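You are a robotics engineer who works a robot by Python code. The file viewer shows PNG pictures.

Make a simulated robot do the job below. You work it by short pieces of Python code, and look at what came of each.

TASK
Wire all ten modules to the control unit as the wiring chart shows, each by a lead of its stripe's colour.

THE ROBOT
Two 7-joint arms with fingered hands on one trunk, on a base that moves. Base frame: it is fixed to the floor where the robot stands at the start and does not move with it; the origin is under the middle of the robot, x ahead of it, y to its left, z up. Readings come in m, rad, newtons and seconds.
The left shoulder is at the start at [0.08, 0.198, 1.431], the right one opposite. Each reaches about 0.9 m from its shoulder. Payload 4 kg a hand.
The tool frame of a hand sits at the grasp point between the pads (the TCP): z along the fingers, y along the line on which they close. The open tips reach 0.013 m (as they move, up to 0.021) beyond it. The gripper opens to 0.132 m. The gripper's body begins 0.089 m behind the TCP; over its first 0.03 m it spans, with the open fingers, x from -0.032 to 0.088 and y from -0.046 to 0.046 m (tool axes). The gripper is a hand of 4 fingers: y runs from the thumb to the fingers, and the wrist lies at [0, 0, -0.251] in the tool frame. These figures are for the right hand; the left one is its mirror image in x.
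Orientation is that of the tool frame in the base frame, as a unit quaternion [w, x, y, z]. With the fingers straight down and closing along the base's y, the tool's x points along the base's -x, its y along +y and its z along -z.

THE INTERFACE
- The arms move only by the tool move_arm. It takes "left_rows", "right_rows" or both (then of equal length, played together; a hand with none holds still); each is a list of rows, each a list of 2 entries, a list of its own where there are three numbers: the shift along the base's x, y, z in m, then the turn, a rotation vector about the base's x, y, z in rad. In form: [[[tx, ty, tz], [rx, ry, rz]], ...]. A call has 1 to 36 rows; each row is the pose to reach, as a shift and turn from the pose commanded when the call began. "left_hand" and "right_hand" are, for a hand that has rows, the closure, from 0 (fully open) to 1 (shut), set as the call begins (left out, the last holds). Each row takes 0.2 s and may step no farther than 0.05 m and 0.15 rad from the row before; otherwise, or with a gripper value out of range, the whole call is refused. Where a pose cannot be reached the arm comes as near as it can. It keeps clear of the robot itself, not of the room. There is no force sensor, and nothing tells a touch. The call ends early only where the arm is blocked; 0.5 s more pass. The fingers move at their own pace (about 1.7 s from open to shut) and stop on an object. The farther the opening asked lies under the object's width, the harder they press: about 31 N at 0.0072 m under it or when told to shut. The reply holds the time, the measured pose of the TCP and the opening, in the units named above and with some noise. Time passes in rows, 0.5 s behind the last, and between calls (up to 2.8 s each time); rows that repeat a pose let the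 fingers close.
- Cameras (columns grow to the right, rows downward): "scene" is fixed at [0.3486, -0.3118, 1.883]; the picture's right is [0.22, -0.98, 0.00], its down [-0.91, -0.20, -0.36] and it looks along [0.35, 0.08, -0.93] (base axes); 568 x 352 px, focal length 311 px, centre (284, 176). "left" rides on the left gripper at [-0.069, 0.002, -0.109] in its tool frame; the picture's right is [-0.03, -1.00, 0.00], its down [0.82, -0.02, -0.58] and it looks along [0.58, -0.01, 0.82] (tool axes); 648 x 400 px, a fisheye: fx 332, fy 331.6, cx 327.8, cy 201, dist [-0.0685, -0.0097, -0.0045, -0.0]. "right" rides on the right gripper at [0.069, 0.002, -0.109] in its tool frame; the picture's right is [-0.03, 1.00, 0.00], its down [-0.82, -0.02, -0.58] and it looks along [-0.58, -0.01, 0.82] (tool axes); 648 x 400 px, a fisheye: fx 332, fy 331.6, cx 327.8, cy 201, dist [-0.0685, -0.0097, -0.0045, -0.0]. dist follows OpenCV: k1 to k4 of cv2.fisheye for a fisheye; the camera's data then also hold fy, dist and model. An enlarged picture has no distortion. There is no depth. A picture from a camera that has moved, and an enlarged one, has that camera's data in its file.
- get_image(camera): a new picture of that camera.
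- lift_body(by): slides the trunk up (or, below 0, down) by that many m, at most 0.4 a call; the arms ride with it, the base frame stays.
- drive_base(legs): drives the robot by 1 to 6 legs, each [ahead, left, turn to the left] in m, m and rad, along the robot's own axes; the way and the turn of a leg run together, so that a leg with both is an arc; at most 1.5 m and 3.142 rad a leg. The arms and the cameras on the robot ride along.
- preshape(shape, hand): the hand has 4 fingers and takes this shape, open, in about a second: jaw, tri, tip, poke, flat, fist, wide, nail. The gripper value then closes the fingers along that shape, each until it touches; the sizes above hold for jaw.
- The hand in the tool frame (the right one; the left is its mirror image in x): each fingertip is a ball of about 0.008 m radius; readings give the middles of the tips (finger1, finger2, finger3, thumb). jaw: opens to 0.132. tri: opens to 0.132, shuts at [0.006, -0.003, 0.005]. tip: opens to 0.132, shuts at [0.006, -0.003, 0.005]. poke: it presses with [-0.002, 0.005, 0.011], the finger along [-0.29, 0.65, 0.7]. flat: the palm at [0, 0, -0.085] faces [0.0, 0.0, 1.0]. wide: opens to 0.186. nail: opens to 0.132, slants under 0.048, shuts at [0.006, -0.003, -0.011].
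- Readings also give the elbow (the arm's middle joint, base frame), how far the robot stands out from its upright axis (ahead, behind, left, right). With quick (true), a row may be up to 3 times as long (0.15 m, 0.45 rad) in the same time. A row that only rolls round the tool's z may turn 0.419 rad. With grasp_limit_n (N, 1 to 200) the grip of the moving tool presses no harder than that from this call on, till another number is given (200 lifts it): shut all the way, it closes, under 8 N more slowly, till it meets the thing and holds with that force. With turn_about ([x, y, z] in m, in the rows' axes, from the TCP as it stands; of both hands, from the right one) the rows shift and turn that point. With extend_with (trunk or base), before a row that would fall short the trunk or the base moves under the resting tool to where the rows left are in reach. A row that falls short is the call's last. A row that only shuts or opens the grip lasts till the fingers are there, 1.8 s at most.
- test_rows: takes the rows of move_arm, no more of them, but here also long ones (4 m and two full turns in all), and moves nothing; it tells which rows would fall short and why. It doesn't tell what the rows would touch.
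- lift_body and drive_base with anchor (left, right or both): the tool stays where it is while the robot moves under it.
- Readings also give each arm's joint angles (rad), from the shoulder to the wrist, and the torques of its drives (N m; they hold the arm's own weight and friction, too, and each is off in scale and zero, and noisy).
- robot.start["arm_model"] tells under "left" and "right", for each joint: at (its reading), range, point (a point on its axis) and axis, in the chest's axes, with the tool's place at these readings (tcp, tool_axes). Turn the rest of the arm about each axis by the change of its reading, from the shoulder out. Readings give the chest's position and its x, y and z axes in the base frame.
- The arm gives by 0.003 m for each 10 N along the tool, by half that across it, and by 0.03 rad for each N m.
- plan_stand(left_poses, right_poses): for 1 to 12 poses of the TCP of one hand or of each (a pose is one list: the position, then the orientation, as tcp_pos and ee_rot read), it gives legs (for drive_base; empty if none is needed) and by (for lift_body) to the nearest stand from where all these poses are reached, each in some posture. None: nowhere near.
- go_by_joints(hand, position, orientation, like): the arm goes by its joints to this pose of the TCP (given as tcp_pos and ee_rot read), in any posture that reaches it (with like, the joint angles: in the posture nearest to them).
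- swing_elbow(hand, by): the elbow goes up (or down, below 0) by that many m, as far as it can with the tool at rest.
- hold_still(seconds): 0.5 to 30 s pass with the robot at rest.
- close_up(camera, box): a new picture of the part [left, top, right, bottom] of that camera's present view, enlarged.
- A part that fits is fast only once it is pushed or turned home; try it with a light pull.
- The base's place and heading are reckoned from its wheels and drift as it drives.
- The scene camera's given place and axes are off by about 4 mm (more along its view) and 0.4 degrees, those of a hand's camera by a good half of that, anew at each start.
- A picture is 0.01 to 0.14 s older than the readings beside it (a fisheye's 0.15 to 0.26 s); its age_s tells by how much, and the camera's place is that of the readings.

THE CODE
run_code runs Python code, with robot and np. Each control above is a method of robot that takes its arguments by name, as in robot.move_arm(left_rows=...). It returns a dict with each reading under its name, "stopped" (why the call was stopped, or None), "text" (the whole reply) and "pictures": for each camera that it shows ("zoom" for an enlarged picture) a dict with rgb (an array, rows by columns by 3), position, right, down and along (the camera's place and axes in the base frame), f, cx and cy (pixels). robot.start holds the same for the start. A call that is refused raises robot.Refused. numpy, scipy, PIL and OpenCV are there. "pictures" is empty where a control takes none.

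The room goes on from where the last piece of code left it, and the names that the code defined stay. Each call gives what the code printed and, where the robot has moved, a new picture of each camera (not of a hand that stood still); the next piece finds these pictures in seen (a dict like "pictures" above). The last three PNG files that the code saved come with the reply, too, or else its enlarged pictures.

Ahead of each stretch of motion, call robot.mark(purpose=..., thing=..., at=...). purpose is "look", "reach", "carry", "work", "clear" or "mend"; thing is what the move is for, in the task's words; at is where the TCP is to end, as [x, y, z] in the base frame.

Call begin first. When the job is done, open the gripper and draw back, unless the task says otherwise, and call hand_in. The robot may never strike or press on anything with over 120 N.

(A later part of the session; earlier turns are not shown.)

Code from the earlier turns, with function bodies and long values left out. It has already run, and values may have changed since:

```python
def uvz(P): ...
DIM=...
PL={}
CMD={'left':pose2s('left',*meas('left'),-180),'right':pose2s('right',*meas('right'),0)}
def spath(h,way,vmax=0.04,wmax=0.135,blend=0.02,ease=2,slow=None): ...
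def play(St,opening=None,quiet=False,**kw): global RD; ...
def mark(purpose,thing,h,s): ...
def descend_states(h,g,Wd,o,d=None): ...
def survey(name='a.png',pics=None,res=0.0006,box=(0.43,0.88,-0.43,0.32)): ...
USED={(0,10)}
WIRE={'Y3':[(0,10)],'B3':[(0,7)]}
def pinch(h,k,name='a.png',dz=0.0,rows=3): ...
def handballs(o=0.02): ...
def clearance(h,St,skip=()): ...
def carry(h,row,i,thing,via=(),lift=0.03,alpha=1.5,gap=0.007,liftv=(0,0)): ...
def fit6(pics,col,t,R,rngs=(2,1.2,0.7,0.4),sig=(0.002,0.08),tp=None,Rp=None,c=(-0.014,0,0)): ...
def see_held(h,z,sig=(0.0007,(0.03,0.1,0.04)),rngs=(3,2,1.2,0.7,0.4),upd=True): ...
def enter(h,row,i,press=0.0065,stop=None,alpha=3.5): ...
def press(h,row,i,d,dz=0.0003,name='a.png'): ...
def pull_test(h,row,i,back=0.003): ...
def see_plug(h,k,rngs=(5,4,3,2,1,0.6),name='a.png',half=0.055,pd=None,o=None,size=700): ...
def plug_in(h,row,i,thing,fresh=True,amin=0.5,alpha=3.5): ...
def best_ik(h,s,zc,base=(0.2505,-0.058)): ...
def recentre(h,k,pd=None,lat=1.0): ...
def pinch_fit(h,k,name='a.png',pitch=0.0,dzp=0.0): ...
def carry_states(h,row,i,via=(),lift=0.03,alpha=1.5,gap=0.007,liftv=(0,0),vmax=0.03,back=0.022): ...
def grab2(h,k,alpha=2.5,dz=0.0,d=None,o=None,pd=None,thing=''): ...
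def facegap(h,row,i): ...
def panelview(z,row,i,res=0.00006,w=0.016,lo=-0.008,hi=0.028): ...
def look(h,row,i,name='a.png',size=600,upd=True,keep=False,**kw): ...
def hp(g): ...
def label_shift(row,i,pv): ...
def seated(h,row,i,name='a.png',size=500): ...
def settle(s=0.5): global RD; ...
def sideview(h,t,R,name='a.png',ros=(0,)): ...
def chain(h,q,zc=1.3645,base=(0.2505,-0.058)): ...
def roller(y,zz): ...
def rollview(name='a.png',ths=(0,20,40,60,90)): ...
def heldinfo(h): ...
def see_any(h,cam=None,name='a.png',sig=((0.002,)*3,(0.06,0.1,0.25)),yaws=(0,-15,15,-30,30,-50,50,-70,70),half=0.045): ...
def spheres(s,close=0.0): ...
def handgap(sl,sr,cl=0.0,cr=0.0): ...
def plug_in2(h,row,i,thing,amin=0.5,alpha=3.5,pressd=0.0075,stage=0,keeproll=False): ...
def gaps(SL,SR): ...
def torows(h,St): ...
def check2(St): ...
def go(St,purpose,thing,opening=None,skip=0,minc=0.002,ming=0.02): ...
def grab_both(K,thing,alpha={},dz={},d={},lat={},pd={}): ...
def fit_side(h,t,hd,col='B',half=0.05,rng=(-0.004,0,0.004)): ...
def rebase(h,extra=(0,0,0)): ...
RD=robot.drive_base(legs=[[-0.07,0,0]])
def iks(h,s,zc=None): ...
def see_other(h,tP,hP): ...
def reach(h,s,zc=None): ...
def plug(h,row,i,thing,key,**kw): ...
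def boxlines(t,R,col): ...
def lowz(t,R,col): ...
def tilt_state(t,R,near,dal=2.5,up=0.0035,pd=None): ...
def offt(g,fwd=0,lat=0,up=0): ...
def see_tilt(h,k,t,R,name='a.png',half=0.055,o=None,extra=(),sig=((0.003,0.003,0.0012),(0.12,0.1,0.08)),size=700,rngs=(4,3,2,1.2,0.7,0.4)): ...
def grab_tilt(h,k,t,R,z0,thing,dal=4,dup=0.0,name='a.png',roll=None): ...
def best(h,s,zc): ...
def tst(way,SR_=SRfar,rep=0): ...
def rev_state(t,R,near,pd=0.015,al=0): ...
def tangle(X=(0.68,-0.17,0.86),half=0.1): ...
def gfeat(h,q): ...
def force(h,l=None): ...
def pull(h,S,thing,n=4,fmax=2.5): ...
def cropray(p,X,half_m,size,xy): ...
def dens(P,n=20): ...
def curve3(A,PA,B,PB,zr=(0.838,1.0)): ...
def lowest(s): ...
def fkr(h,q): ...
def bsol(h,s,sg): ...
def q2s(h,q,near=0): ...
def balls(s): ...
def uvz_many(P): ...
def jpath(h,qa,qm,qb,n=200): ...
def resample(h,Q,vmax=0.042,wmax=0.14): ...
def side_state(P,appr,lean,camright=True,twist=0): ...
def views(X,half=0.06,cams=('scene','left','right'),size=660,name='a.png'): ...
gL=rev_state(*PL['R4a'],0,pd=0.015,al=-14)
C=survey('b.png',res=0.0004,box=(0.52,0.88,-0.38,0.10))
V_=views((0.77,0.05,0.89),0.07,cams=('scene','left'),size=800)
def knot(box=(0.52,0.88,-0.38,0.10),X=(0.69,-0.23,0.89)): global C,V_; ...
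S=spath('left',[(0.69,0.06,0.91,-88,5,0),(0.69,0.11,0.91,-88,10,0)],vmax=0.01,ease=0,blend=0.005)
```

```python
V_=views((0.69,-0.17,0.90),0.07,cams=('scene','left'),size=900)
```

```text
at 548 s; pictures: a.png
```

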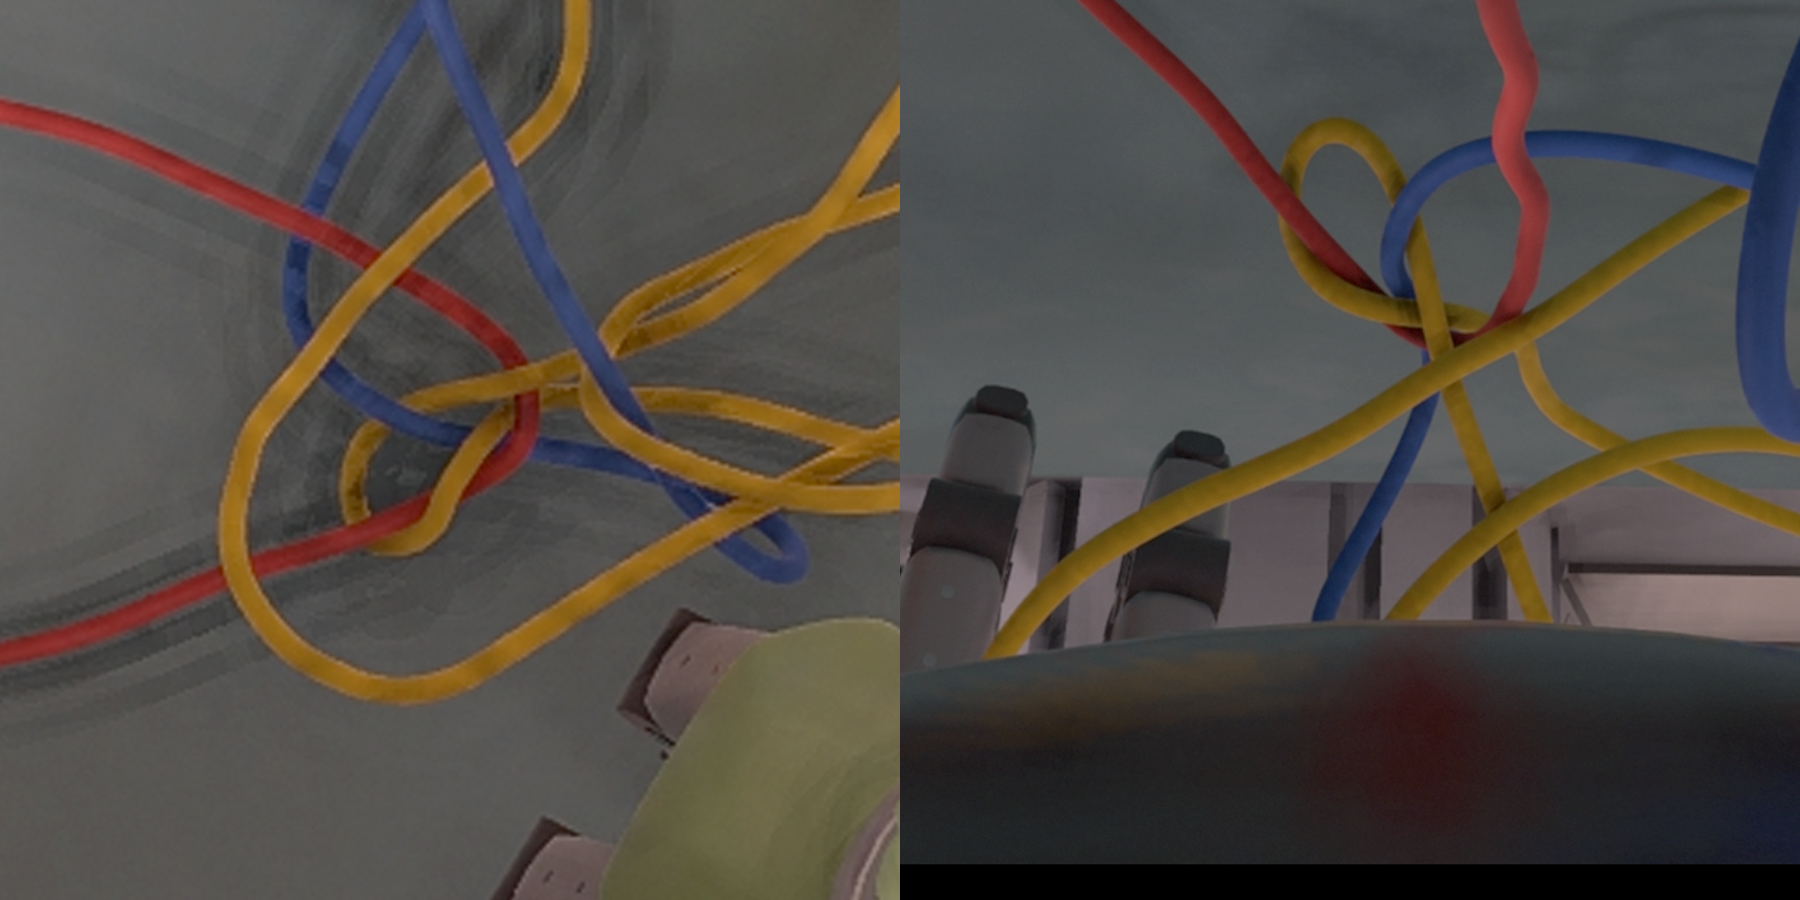

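```python
import inspect, types
fs=[(k,v) for k,v in globals().items() if isinstance(v,types.FunctionType)]
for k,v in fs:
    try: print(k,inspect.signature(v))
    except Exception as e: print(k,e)
print(CMD)
print(PL.keys())
print(WIRE,USED)
from PIL import Image
for c in ('scene','left','right'):
    r=robot.get_image(camera=c); p=r['pictures'][c]
    Image.fromarray(p['rgb']).resize((p['rgb'].shape[1]*2,p['rgb'].shape[0]*2),Image.LANCZOS).save(f'/tmp/now_{c}.png')
```

```text
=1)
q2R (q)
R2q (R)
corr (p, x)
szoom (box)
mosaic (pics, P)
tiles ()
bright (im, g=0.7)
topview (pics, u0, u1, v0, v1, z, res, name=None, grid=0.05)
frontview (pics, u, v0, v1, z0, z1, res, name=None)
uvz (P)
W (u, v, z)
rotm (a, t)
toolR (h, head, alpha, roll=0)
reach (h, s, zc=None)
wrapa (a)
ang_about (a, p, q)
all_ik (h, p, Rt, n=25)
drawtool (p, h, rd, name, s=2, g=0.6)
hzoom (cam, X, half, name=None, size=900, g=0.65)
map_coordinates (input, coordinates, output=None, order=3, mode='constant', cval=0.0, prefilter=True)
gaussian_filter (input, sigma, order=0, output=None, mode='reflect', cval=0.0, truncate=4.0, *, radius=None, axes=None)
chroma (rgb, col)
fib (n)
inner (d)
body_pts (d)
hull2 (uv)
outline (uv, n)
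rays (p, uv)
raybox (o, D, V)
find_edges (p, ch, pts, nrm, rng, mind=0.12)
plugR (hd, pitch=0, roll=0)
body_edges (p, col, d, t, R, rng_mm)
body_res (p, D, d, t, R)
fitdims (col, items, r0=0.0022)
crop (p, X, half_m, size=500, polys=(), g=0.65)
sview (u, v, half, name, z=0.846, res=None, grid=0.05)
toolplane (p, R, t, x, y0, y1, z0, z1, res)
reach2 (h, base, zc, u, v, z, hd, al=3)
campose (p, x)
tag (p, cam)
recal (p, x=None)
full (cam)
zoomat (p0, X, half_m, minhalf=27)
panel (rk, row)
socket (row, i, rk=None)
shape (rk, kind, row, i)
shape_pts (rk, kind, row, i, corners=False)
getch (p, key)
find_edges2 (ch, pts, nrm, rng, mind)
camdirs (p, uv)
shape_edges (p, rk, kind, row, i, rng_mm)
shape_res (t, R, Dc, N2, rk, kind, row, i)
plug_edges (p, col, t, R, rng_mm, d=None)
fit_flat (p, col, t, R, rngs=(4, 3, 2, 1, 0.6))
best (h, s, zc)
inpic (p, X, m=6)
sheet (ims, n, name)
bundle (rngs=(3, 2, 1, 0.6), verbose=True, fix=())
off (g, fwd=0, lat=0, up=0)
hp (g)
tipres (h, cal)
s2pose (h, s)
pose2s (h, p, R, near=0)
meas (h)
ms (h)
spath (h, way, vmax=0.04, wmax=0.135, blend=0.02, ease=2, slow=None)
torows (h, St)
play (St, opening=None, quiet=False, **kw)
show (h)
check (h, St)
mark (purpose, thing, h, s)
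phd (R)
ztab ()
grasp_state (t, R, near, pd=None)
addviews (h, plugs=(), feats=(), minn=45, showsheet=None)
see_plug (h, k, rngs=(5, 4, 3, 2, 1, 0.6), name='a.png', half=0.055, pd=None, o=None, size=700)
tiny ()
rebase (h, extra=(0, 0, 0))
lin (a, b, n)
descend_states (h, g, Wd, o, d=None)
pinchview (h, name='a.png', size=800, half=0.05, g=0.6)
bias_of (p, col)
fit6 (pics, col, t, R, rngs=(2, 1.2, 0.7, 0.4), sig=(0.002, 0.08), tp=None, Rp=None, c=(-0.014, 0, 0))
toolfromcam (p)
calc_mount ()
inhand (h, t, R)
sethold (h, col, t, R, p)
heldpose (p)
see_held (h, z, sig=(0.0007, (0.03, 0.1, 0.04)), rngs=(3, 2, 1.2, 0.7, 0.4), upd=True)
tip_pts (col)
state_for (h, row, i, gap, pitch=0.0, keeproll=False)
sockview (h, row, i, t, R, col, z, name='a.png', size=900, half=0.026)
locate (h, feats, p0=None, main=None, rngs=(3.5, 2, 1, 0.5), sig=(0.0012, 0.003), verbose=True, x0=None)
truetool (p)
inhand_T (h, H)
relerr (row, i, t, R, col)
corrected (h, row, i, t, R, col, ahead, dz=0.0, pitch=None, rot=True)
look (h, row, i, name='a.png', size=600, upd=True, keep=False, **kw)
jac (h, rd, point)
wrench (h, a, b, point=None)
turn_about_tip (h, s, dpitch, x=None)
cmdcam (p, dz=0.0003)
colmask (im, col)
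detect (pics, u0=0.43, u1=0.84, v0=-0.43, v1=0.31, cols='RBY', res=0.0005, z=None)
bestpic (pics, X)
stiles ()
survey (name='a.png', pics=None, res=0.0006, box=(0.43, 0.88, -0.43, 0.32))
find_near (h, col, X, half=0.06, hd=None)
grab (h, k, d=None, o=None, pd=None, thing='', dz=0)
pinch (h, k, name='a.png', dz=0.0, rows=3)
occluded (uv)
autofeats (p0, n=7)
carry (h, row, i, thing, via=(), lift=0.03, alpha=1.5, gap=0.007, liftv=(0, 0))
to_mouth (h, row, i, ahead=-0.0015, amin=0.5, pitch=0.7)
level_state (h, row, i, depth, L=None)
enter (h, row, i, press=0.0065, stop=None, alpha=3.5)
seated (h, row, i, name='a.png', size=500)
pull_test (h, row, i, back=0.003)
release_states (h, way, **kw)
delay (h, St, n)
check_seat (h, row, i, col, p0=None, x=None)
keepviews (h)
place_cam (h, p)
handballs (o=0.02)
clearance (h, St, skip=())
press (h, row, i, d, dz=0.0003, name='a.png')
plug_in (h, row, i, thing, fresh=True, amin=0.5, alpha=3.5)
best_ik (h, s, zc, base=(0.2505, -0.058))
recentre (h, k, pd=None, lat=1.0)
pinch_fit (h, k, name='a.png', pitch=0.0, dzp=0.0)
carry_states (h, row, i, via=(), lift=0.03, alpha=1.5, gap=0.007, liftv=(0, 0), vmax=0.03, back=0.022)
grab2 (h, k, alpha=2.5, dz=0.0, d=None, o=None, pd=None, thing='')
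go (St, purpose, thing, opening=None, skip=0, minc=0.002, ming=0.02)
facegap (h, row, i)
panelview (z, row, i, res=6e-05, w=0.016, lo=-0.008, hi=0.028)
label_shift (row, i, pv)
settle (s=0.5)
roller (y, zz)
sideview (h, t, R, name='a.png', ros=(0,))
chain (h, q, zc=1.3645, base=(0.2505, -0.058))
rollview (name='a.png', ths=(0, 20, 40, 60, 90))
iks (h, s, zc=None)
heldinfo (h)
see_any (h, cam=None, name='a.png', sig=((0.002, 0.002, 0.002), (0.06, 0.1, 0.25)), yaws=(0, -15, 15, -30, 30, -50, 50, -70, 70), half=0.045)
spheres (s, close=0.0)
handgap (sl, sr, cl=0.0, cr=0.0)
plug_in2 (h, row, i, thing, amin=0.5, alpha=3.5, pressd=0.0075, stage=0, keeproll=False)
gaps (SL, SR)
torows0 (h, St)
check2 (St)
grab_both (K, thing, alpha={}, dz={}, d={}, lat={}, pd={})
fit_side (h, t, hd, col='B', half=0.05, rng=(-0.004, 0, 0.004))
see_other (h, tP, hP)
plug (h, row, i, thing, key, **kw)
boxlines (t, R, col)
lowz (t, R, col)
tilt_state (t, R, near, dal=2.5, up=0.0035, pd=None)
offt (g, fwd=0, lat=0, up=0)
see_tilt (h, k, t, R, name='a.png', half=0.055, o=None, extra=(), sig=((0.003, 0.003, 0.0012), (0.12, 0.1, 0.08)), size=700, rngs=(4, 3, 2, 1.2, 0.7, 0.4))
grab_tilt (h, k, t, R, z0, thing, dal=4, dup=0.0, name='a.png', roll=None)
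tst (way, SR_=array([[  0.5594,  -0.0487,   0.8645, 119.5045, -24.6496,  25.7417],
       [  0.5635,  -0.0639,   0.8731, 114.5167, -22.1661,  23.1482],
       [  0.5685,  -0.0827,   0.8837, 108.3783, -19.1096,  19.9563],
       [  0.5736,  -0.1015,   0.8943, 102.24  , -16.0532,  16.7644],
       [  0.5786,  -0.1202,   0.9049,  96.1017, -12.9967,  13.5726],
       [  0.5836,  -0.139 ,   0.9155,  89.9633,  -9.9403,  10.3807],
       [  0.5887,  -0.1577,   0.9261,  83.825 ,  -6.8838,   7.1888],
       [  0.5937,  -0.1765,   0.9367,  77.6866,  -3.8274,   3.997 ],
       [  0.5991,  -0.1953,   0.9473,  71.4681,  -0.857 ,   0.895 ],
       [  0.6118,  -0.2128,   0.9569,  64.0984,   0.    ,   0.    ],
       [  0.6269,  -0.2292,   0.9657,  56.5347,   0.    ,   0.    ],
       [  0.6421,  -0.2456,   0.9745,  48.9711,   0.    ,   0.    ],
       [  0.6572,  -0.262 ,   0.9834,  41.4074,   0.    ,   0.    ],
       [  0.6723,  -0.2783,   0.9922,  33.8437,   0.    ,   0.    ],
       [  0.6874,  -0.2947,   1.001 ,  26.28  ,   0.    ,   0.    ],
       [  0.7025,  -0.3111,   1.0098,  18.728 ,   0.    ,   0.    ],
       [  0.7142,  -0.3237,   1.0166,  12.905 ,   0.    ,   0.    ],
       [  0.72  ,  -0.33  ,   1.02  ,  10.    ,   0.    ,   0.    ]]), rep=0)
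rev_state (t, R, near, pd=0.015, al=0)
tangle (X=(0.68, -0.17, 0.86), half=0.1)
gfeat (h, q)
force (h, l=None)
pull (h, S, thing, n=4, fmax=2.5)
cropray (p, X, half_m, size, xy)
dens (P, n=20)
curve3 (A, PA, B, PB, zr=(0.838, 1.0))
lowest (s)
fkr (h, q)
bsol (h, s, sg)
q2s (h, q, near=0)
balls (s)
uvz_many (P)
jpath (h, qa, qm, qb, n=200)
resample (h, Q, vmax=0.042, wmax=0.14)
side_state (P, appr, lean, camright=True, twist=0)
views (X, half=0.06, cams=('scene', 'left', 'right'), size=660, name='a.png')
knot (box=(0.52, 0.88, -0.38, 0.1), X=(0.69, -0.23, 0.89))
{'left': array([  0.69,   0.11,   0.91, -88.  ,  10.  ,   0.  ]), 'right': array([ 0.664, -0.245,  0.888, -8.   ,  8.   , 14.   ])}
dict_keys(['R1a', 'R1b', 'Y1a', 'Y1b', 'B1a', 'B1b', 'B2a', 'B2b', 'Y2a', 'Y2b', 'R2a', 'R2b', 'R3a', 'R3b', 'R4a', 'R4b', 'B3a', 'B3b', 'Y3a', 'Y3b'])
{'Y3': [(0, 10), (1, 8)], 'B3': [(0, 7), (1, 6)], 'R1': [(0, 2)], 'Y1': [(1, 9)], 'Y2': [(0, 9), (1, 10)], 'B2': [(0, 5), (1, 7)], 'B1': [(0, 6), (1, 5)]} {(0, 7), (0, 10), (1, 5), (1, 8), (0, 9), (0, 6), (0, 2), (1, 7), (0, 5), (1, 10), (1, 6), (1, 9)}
at 551 s; pictures: now_scene.png, now_left.png, now_right.png
```

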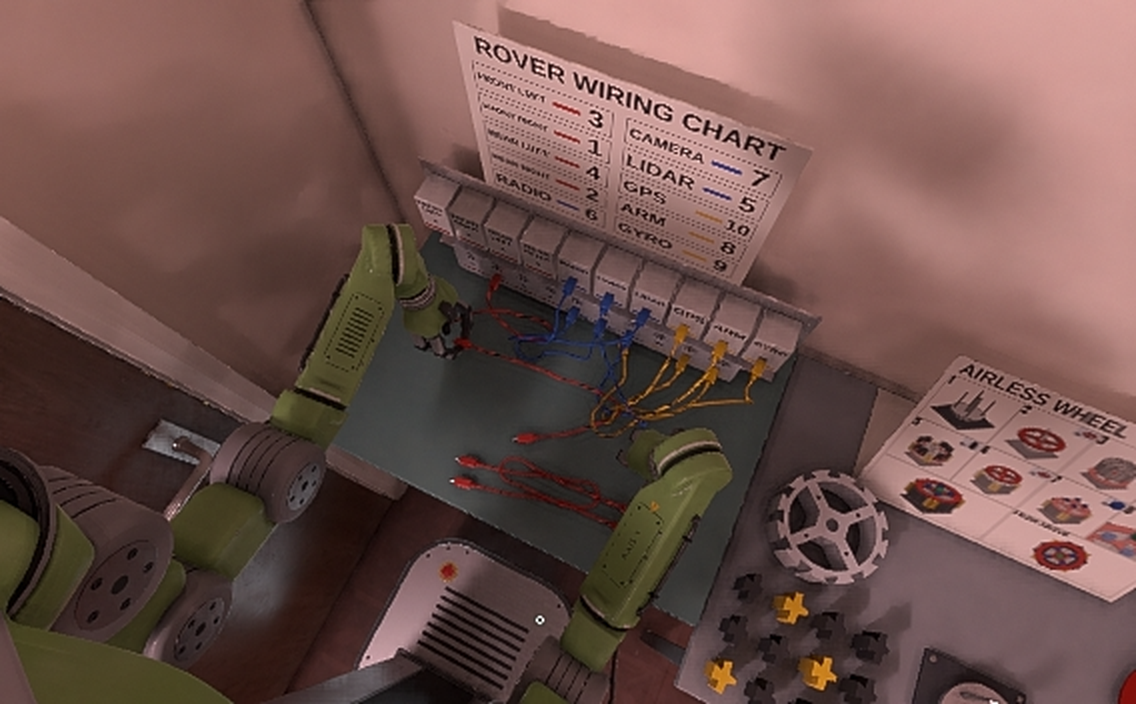

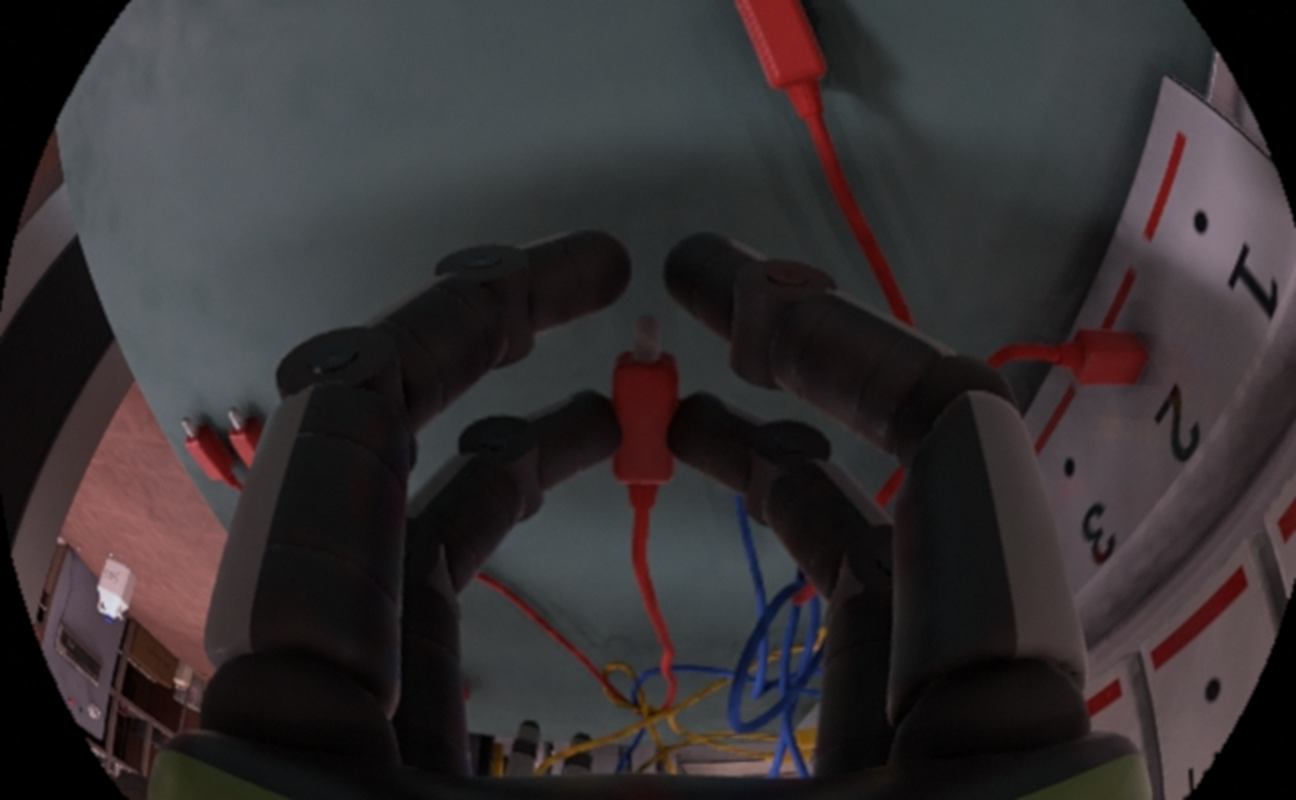

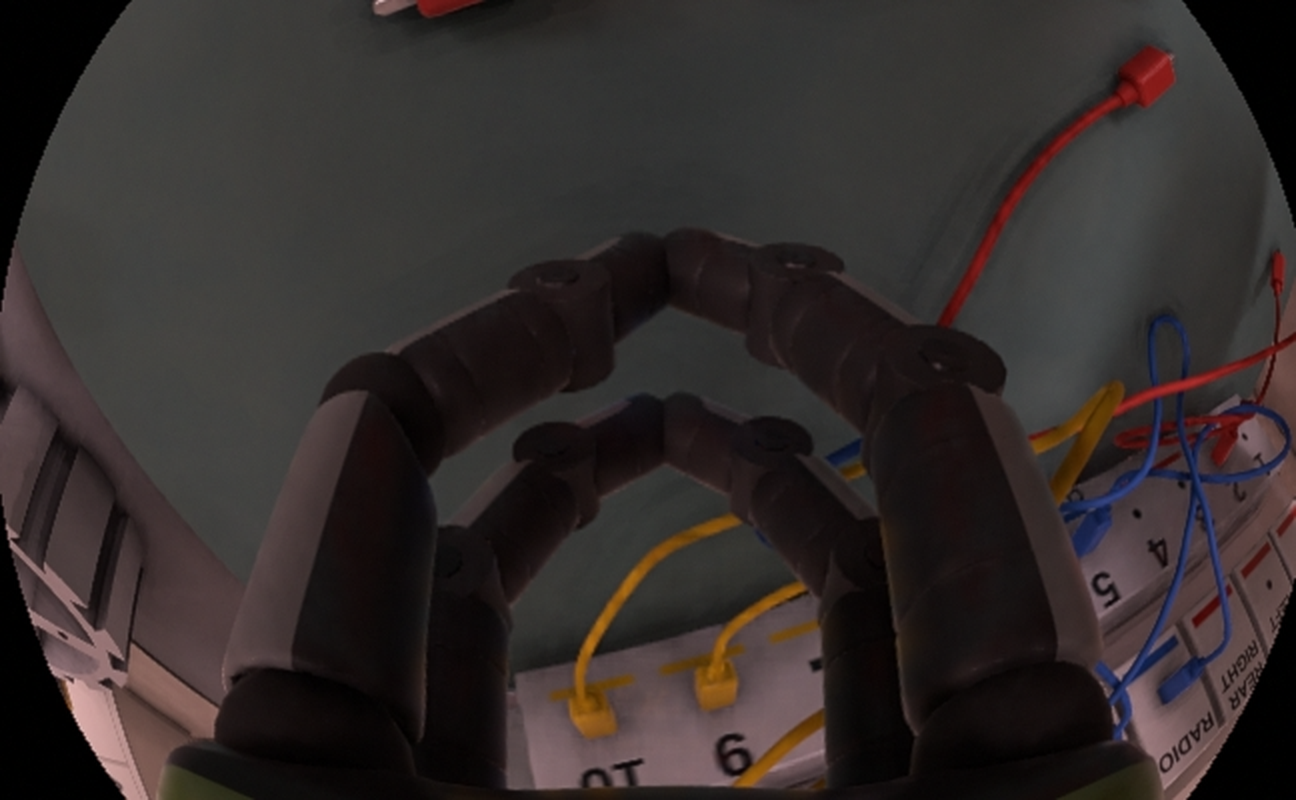

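```python
V_=views((0.71,-0.17,0.89),0.11,cams=('scene','left'),size=900)
C=survey('b.png',res=0.0005,box=(0.45,0.88,-0.43,0.30))
```

```text
0 R [0.8572 0.1358] 2 n 49 area 226
1 R [0.7061 0.1437] 98 n 37 area 416
2 R [ 0.5953 -0.0405] 122 n 67 area 440
3 R [0.5221 0.03  ] 104 n 58 area 427
4 R [0.4879 0.0215] 105 n 46 area 438
5 B [ 0.8474 -0.0249] 0 n 29 area 226
6 B [ 0.8508 -0.0799] 1 n 33 area 262
7 Y [ 0.8475 -0.2421] -8 n 18 area 222
8 Y [ 0.8439 -0.3027] -40 n 13 area 294
at 557 s; pictures: a.png, b.png
```

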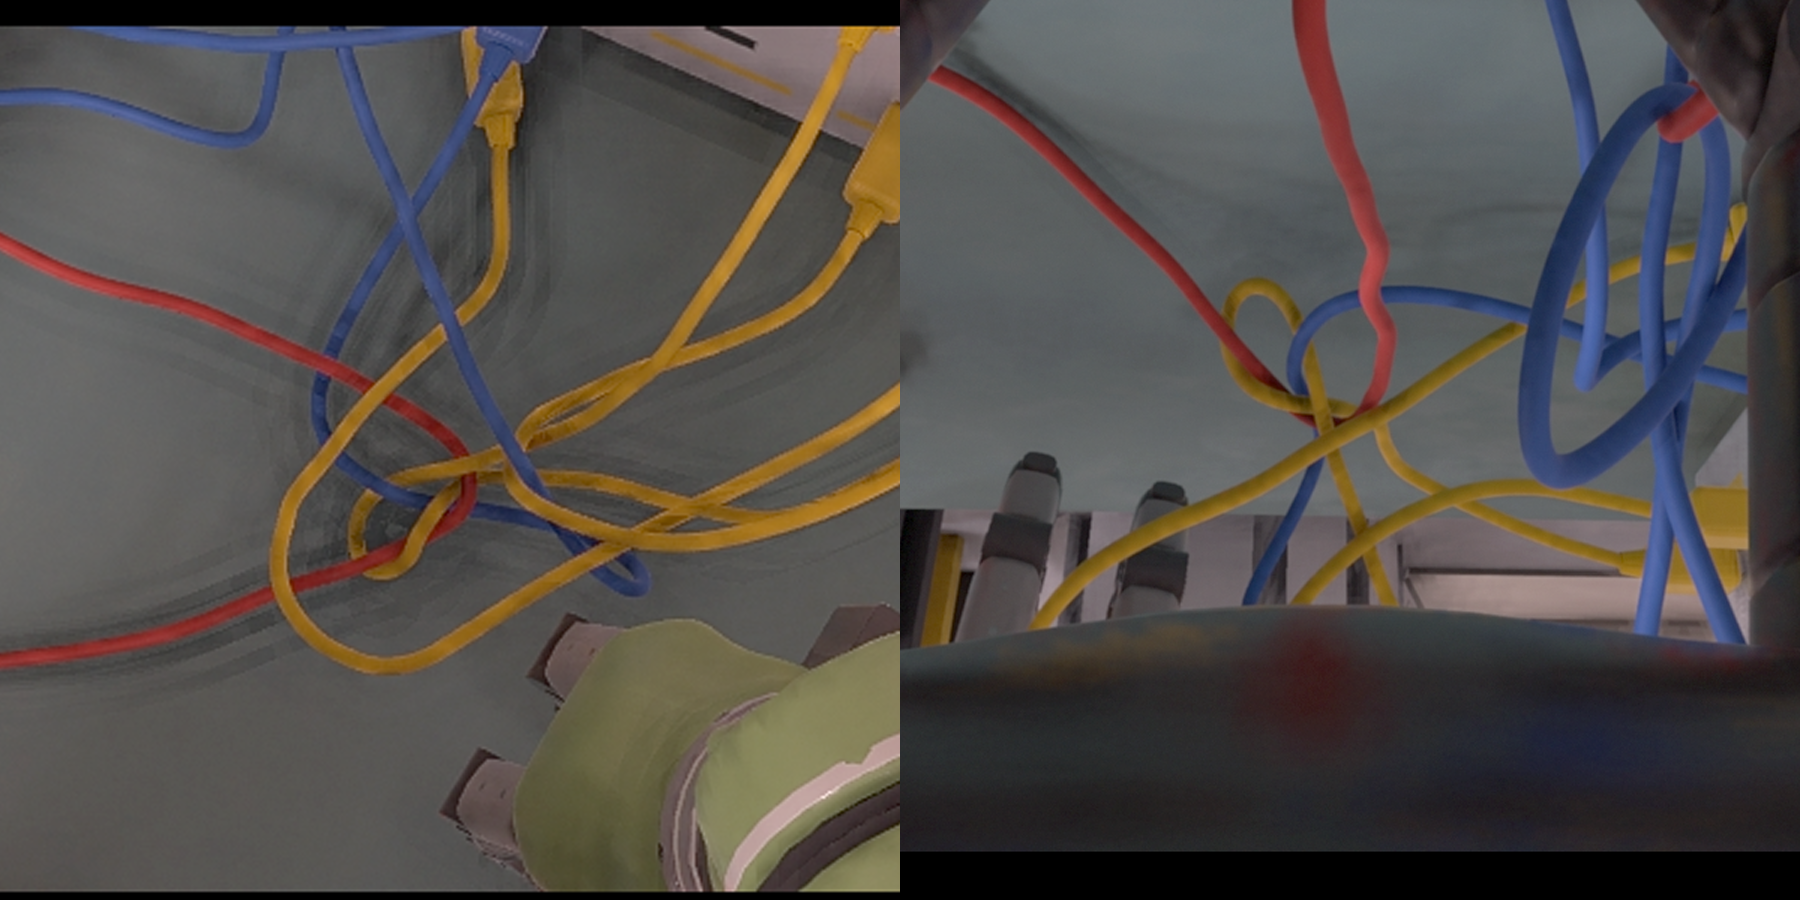

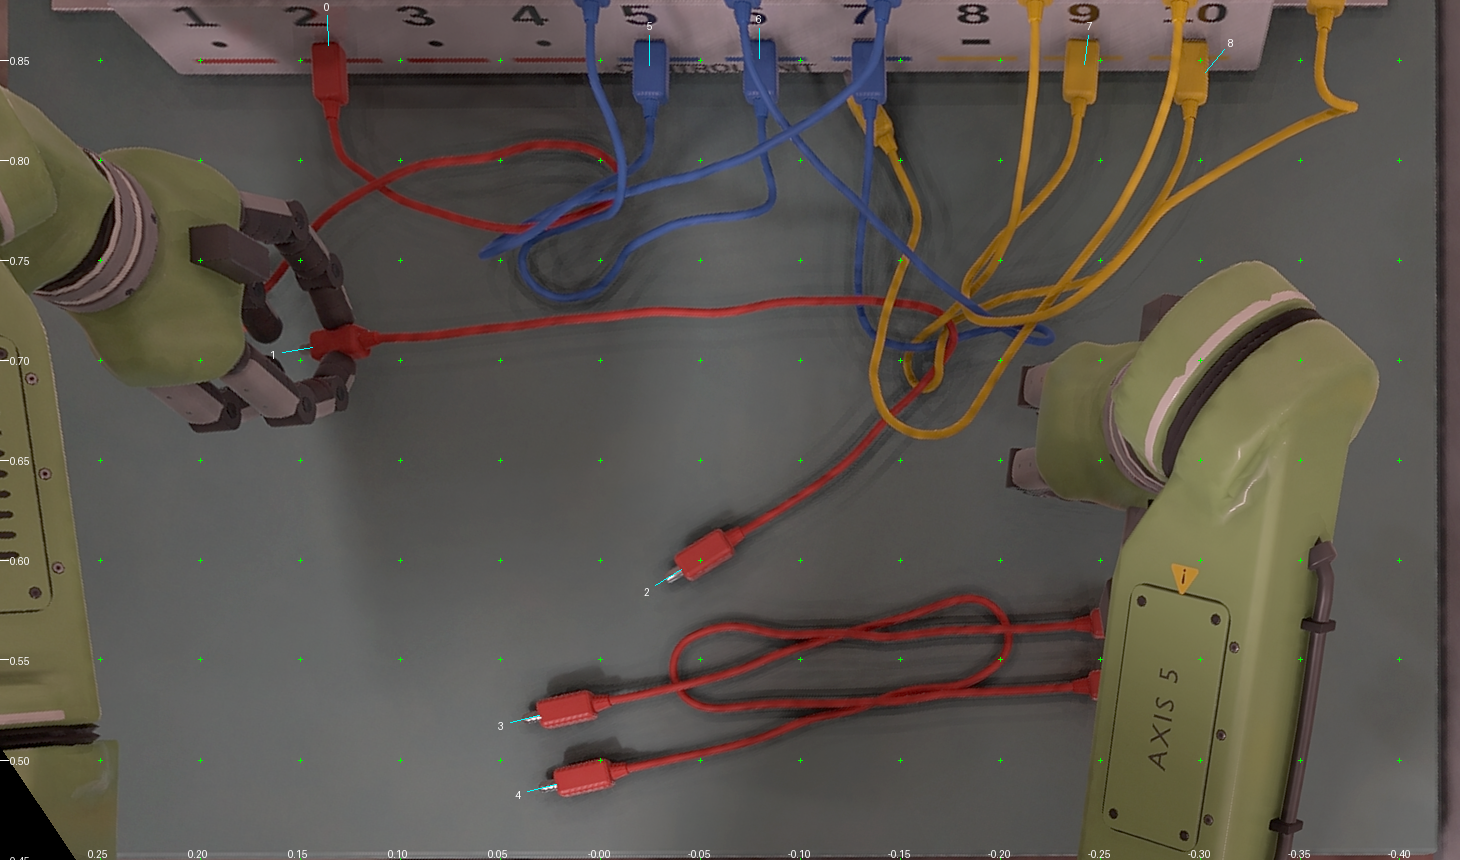

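```python
Ls=lambda P:[(x-900,y) for x,y in P]
print('Y1');curve3(V_['scene'],[(500,260),(480,300),(440,335),(380,395),(330,450),(290,505),(277,560),(290,615)],V_['left'],Ls([(1700,245),(1620,265),(1580,298),(1520,330),(1440,378),(1380,412),(1300,458),(1200,505),(1100,560),(1040,620)]))
print('eye');curve3(V_['scene'],[(470,465),(420,472),(372,495),(355,530),(362,568),(385,575),(408,558),(425,520),(450,495)],V_['left'],Ls([(1385,600),(1345,490),(1320,400),(1300,325),(1285,295),(1260,286),(1235,300),(1228,340),(1250,390),(1300,408),(1360,412)]))
print('B3');curve3(V_['scene'],[(440,170),(390,250),(340,325),(318,390),(330,450),(380,488),(440,505),(520,520)],V_['left'],Ls([(1600,340),(1520,318),(1450,297),(1390,293),(1330,305),(1298,345),(1298,385),(1315,440),(1290,520),(1250,600)]))
```

```text
Y1
   (500, 260) [array([ 0.7732, -0.1589,  0.8528])]
   (480, 300) [array([ 0.7581, -0.1592,  0.8617])]
   (440, 335) [array([ 0.742 , -0.1546,  0.8717])]
   (380, 395) [array([ 0.7163, -0.1488,  0.8877])]
   (330, 450) [array([ 0.6946, -0.1446,  0.9005])]
   (290, 505) [array([ 0.6751, -0.1425,  0.9101])]
   (277, 560) [array([ 0.6601, -0.146 ,  0.9169])]
   (290, 615) [array([ 0.6476, -0.1548,  0.9239])]
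eye
   (470, 465) [array([ 0.7079, -0.1763,  0.8932]), array([ 0.7116, -0.1756,  0.8795])]
   (420, 472) [array([ 0.7035, -0.1655,  0.8843]), array([ 0.7036, -0.1653,  0.8826])]
   (372, 495) [array([ 0.6975, -0.1561,  0.8686]), array([ 0.6931, -0.1572,  0.8836])]
   (355, 530) [array([ 0.6902, -0.1553,  0.8581]), array([ 0.6843, -0.1568,  0.8795])]
   (362, 568) [array([ 0.6823, -0.1608,  0.857 ]), array([ 0.6792, -0.1615,  0.868 ])]
   (385, 575) [array([ 0.6839, -0.1666,  0.8539]), array([ 0.6801, -0.1674,  0.8677])]
   (408, 558) [array([ 0.6908, -0.1699,  0.8524]), array([ 0.6846, -0.1712,  0.8753])]
   (425, 520) [array([ 0.6984, -0.1704,  0.8643]), array([ 0.6941, -0.1712,  0.8792])]
   (450, 495) [array([ 0.703 , -0.1742,  0.8784]), array([ 0.7024, -0.1742,  0.8796])]
B3
   (440, 170) []
   (390, 250) [array([ 0.7565, -0.1341,  0.8734])]
   (340, 325) [array([ 0.7343, -0.1305,  0.8691])]
   (318, 390) [array([ 0.717 , -0.1325,  0.8668])]
   (330, 450) [array([ 0.7041, -0.1417,  0.8663]), array([ 0.6977, -0.1436,  0.8885])]
   (380, 488) [array([ 0.701 , -0.1569,  0.8645]), array([ 0.6967, -0.1579,  0.8794])]
   (440, 505) [array([ 0.7065, -0.1716,  0.8544]), array([ 0.6991, -0.173 ,  0.8795]), array([ 0.688 , -0.1753,  0.9192])]
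   (520, 520) [array([ 0.7142, -0.191 ,  0.8453])]
at 557 s; pictures: none, as the robot has not moved
```

```python
c=CMD['right'];pre=np.array([0.650,-0.197,0.962,-20,0,0])
S=spath('right',[c+[-0.01,0,0.05,-5,-4,-6],pre+[-0.004,-0.012,0.004,0,0,0],pre],vmax=0.03)
print(len(S));go({'right':S},'mend','ARM lead (loose end lying over the knot)',{'right':0.022});settle()
V_=views((0.66,-0.185,0.92),0.06,cams=('scene','right'),size=850)
```

```text
6
right t=560.4 [ 0.6496 -0.1951  0.962 ] [-19.8  -0.4  -0.2] err mm [-0.4  1.9 -0. ] deg [ 0.2 -0.4 -0.2] w=21.5 q [-0.18 -0.27  0.96  1.37  1.83  2.88  0.78]
at 561 s; pictures: scene, right, a.png
```

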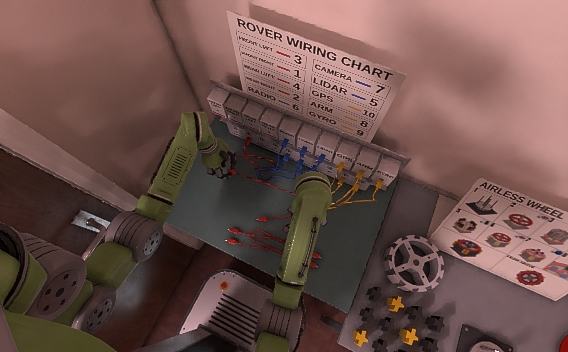

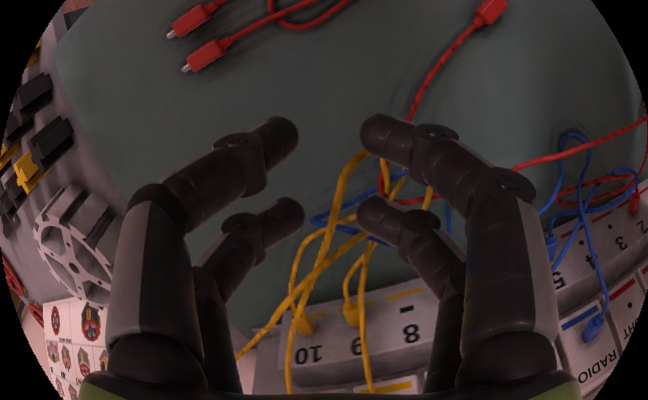

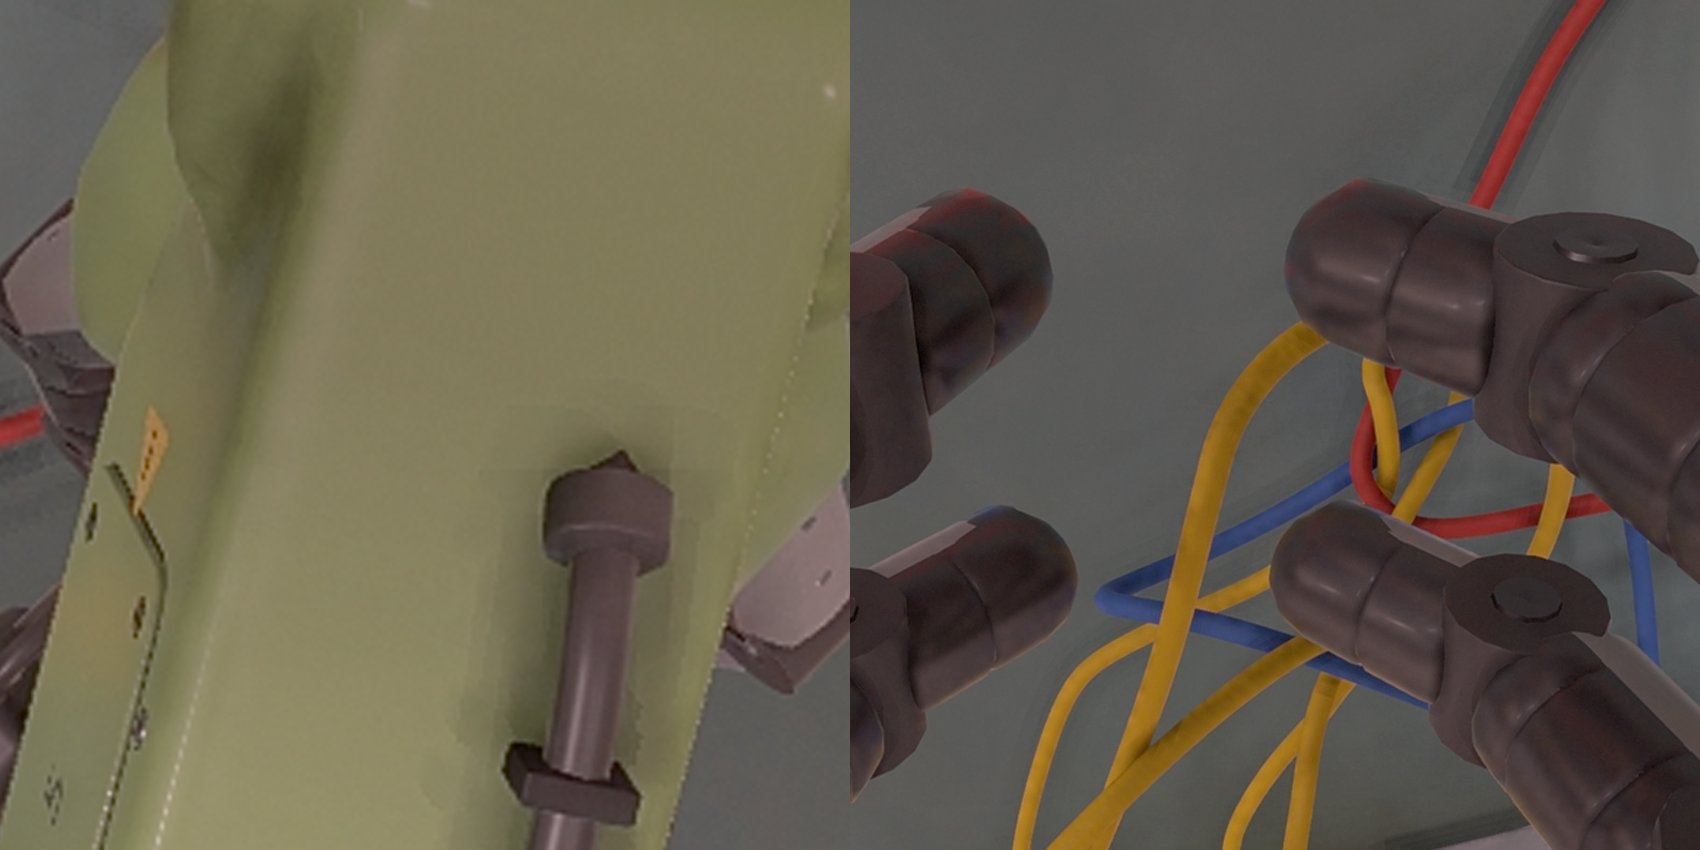

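```python
def atz(V,pts,zs,dx=0):
    for xy in pts:
        o,d=cropray(*V,(xy[0]-dx,xy[1]));print(xy,[tuple(uvz(o+d*(z-o[2])/d[2]).round(4)) for z in zs])
atz(V_['right'],[(1310,338),(1255,378),(1218,445),(1195,540),(1170,640),(1140,740)],(0.92,0.935,0.95),850)
```

```text
(1310, 338) [(np.float64(0.6489), np.float64(-0.1763), np.float64(0.92)), (np.float64(0.6412), np.float64(-0.1753), np.float64(0.935)), (np.float64(0.6335), np.float64(-0.1743), np.float64(0.95))]
(1255, 378) [(np.float64(0.652), np.float64(-0.1852), np.float64(0.92)), (np.float64(0.644), np.float64(-0.1833), np.float64(0.935)), (np.float64(0.636), np.float64(-0.1815), np.float64(0.95))]
(1218, 445) [(np.float64(0.6603), np.float64(-0.1936), np.float64(0.92)), (np.float64(0.6515), np.float64(-0.1909), np.float64(0.935)), (np.float64(0.6427), np.float64(-0.1882), np.float64(0.95))]
(1195, 540) [(np.float64(0.6748), np.float64(-0.2025), np.float64(0.92)), (np.float64(0.6646), np.float64(-0.1989), np.float64(0.935)), (np.float64(0.6544), np.float64(-0.1954), np.float64(0.95))]
(1170, 640) [(np.float64(0.6918), np.float64(-0.2131), np.float64(0.92)), (np.float64(0.6799), np.float64(-0.2085), np.float64(0.935)), (np.float64(0.668), np.float64(-0.2039), np.float64(0.95))]
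(1140, 740) [(np.float64(0.7107), np.float64(-0.2258), np.float64(0.92)), (np.float64(0.6969), np.float64(-0.2199), np.float64(0.935)), (np.float64(0.6832), np.float64(-0.2141), np.float64(0.95))]
at 561 s; pictures: none, as the robot has not moved
```

```python
g=np.array([0.657,-0.195,0.912,-20,0,0])
S=spath('right',[g+[0,0,0.03,0,0,0],g],vmax=0.02,blend=0.008)
if go({'right':S},'mend','ARM lead (loose end lying over the knot)'):
    play({'right':[g]},{'right':0.0});print(force('right'),force('left'))
    V_=views((0.66,-0.185,0.92),0.06,cams=('left','right'),size=850)
```

```text
right t=562.5 [ 0.6565 -0.1949  0.9109] [-19.8  -0.4  -0.2] err mm [-0.5  0.1 -1.1] deg [ 0.2 -0.4 -0.2] w=21.5 q [-0.18 -0.21  0.78  1.38  2.11  2.56  1.05]
right t=563.8 [ 0.6564 -0.1944  0.9111] [-19.8  -0.4  -0.2] err mm [-0.6  0.6 -0.9] deg [ 0.2 -0.4 -0.2] w=0.0 q [-0.18 -0.21  0.78  1.38  2.11  2.56  1.05]
[ 0.1  0.  -0.7] [0.  0.9 1.5]
at 564 s; pictures: scene, right, a.png
```

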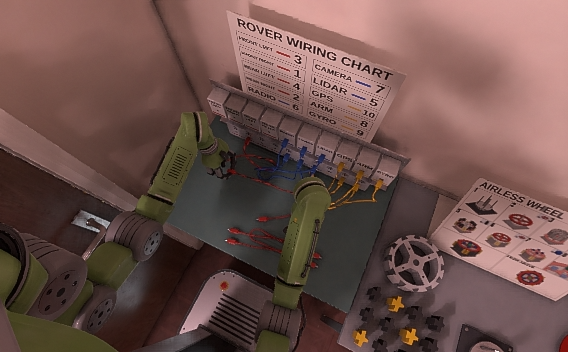

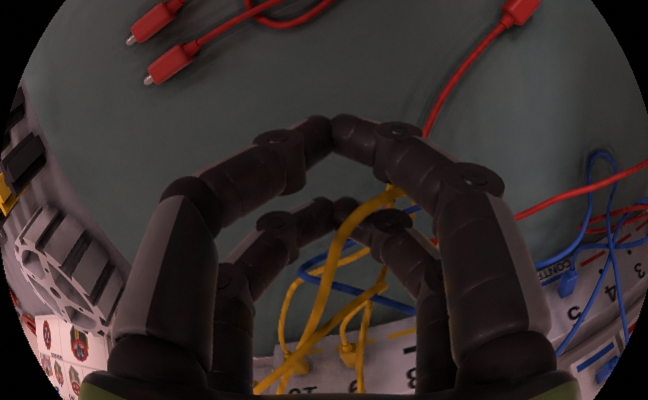

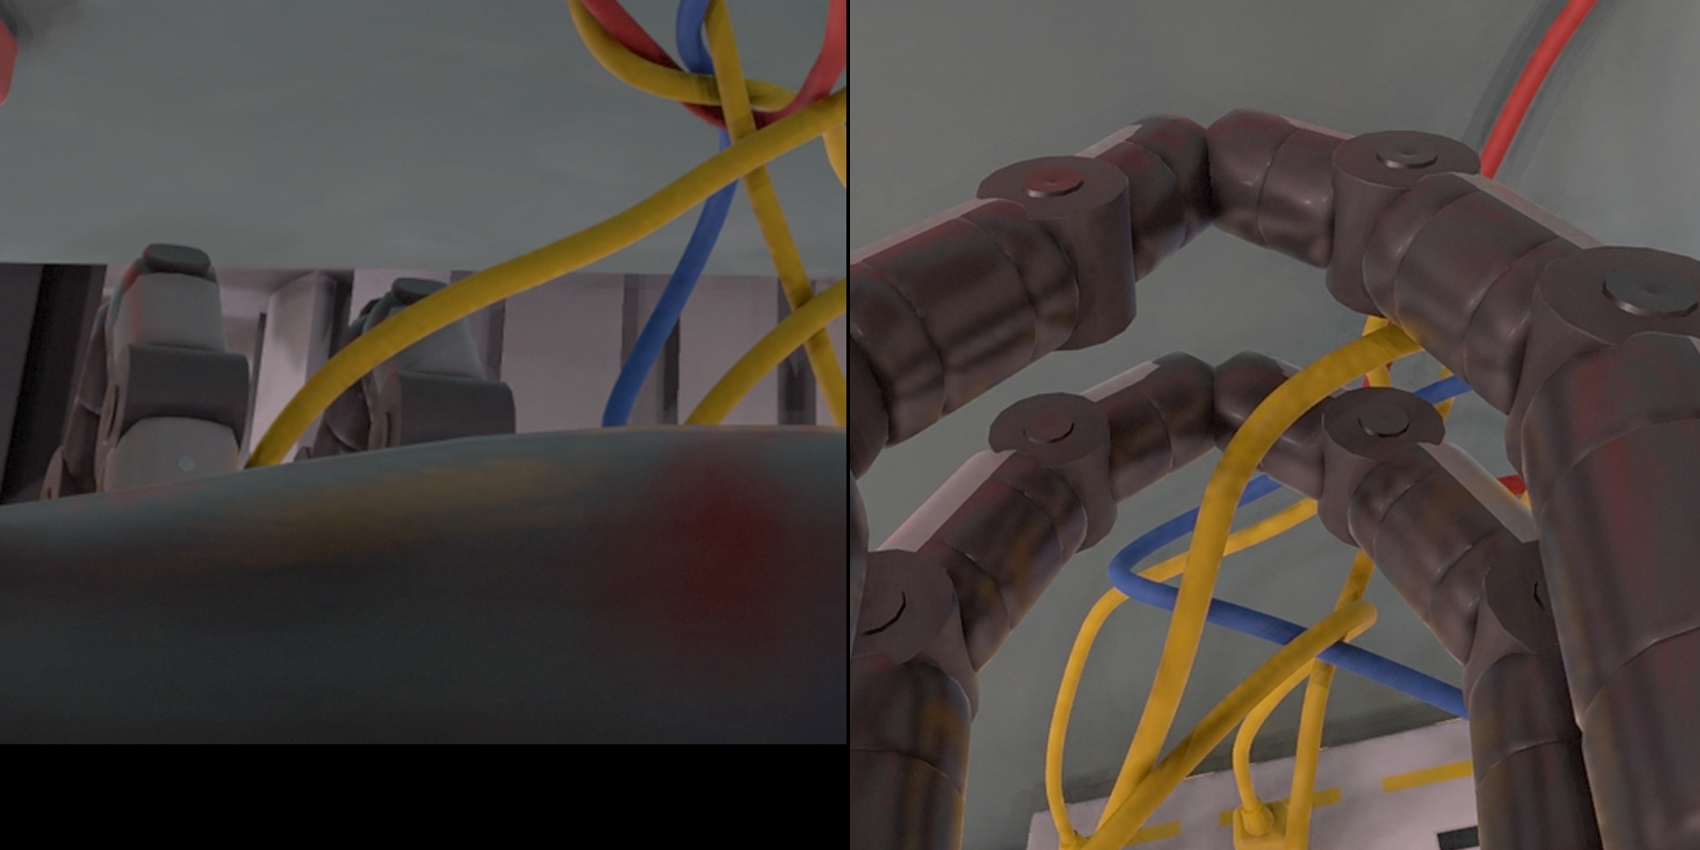

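```python
S=spath('right',[[0.62,-0.19,0.955,-20,0,0],[0.598,-0.19,1.0,-20,0,0]],vmax=0.015,ease=0)
print(len(S));ok=pull('right',S,'ARM lead (loose end lying over the knot)',n=4,fmax=3)
V_=views((0.70,-0.17,0.90),0.10,cams=('left','right'),size=850)
```

```text
8
[ 0.623 -0.191  0.953] [-2.3  0.6  0.2] [0.5 0.5 0.9]
[ 0.598 -0.19   1.   ] [-3.8  1.   0.7] [0.5 0.8 1.1]
FORCE
at 568 s; pictures: scene, right, a.png
```

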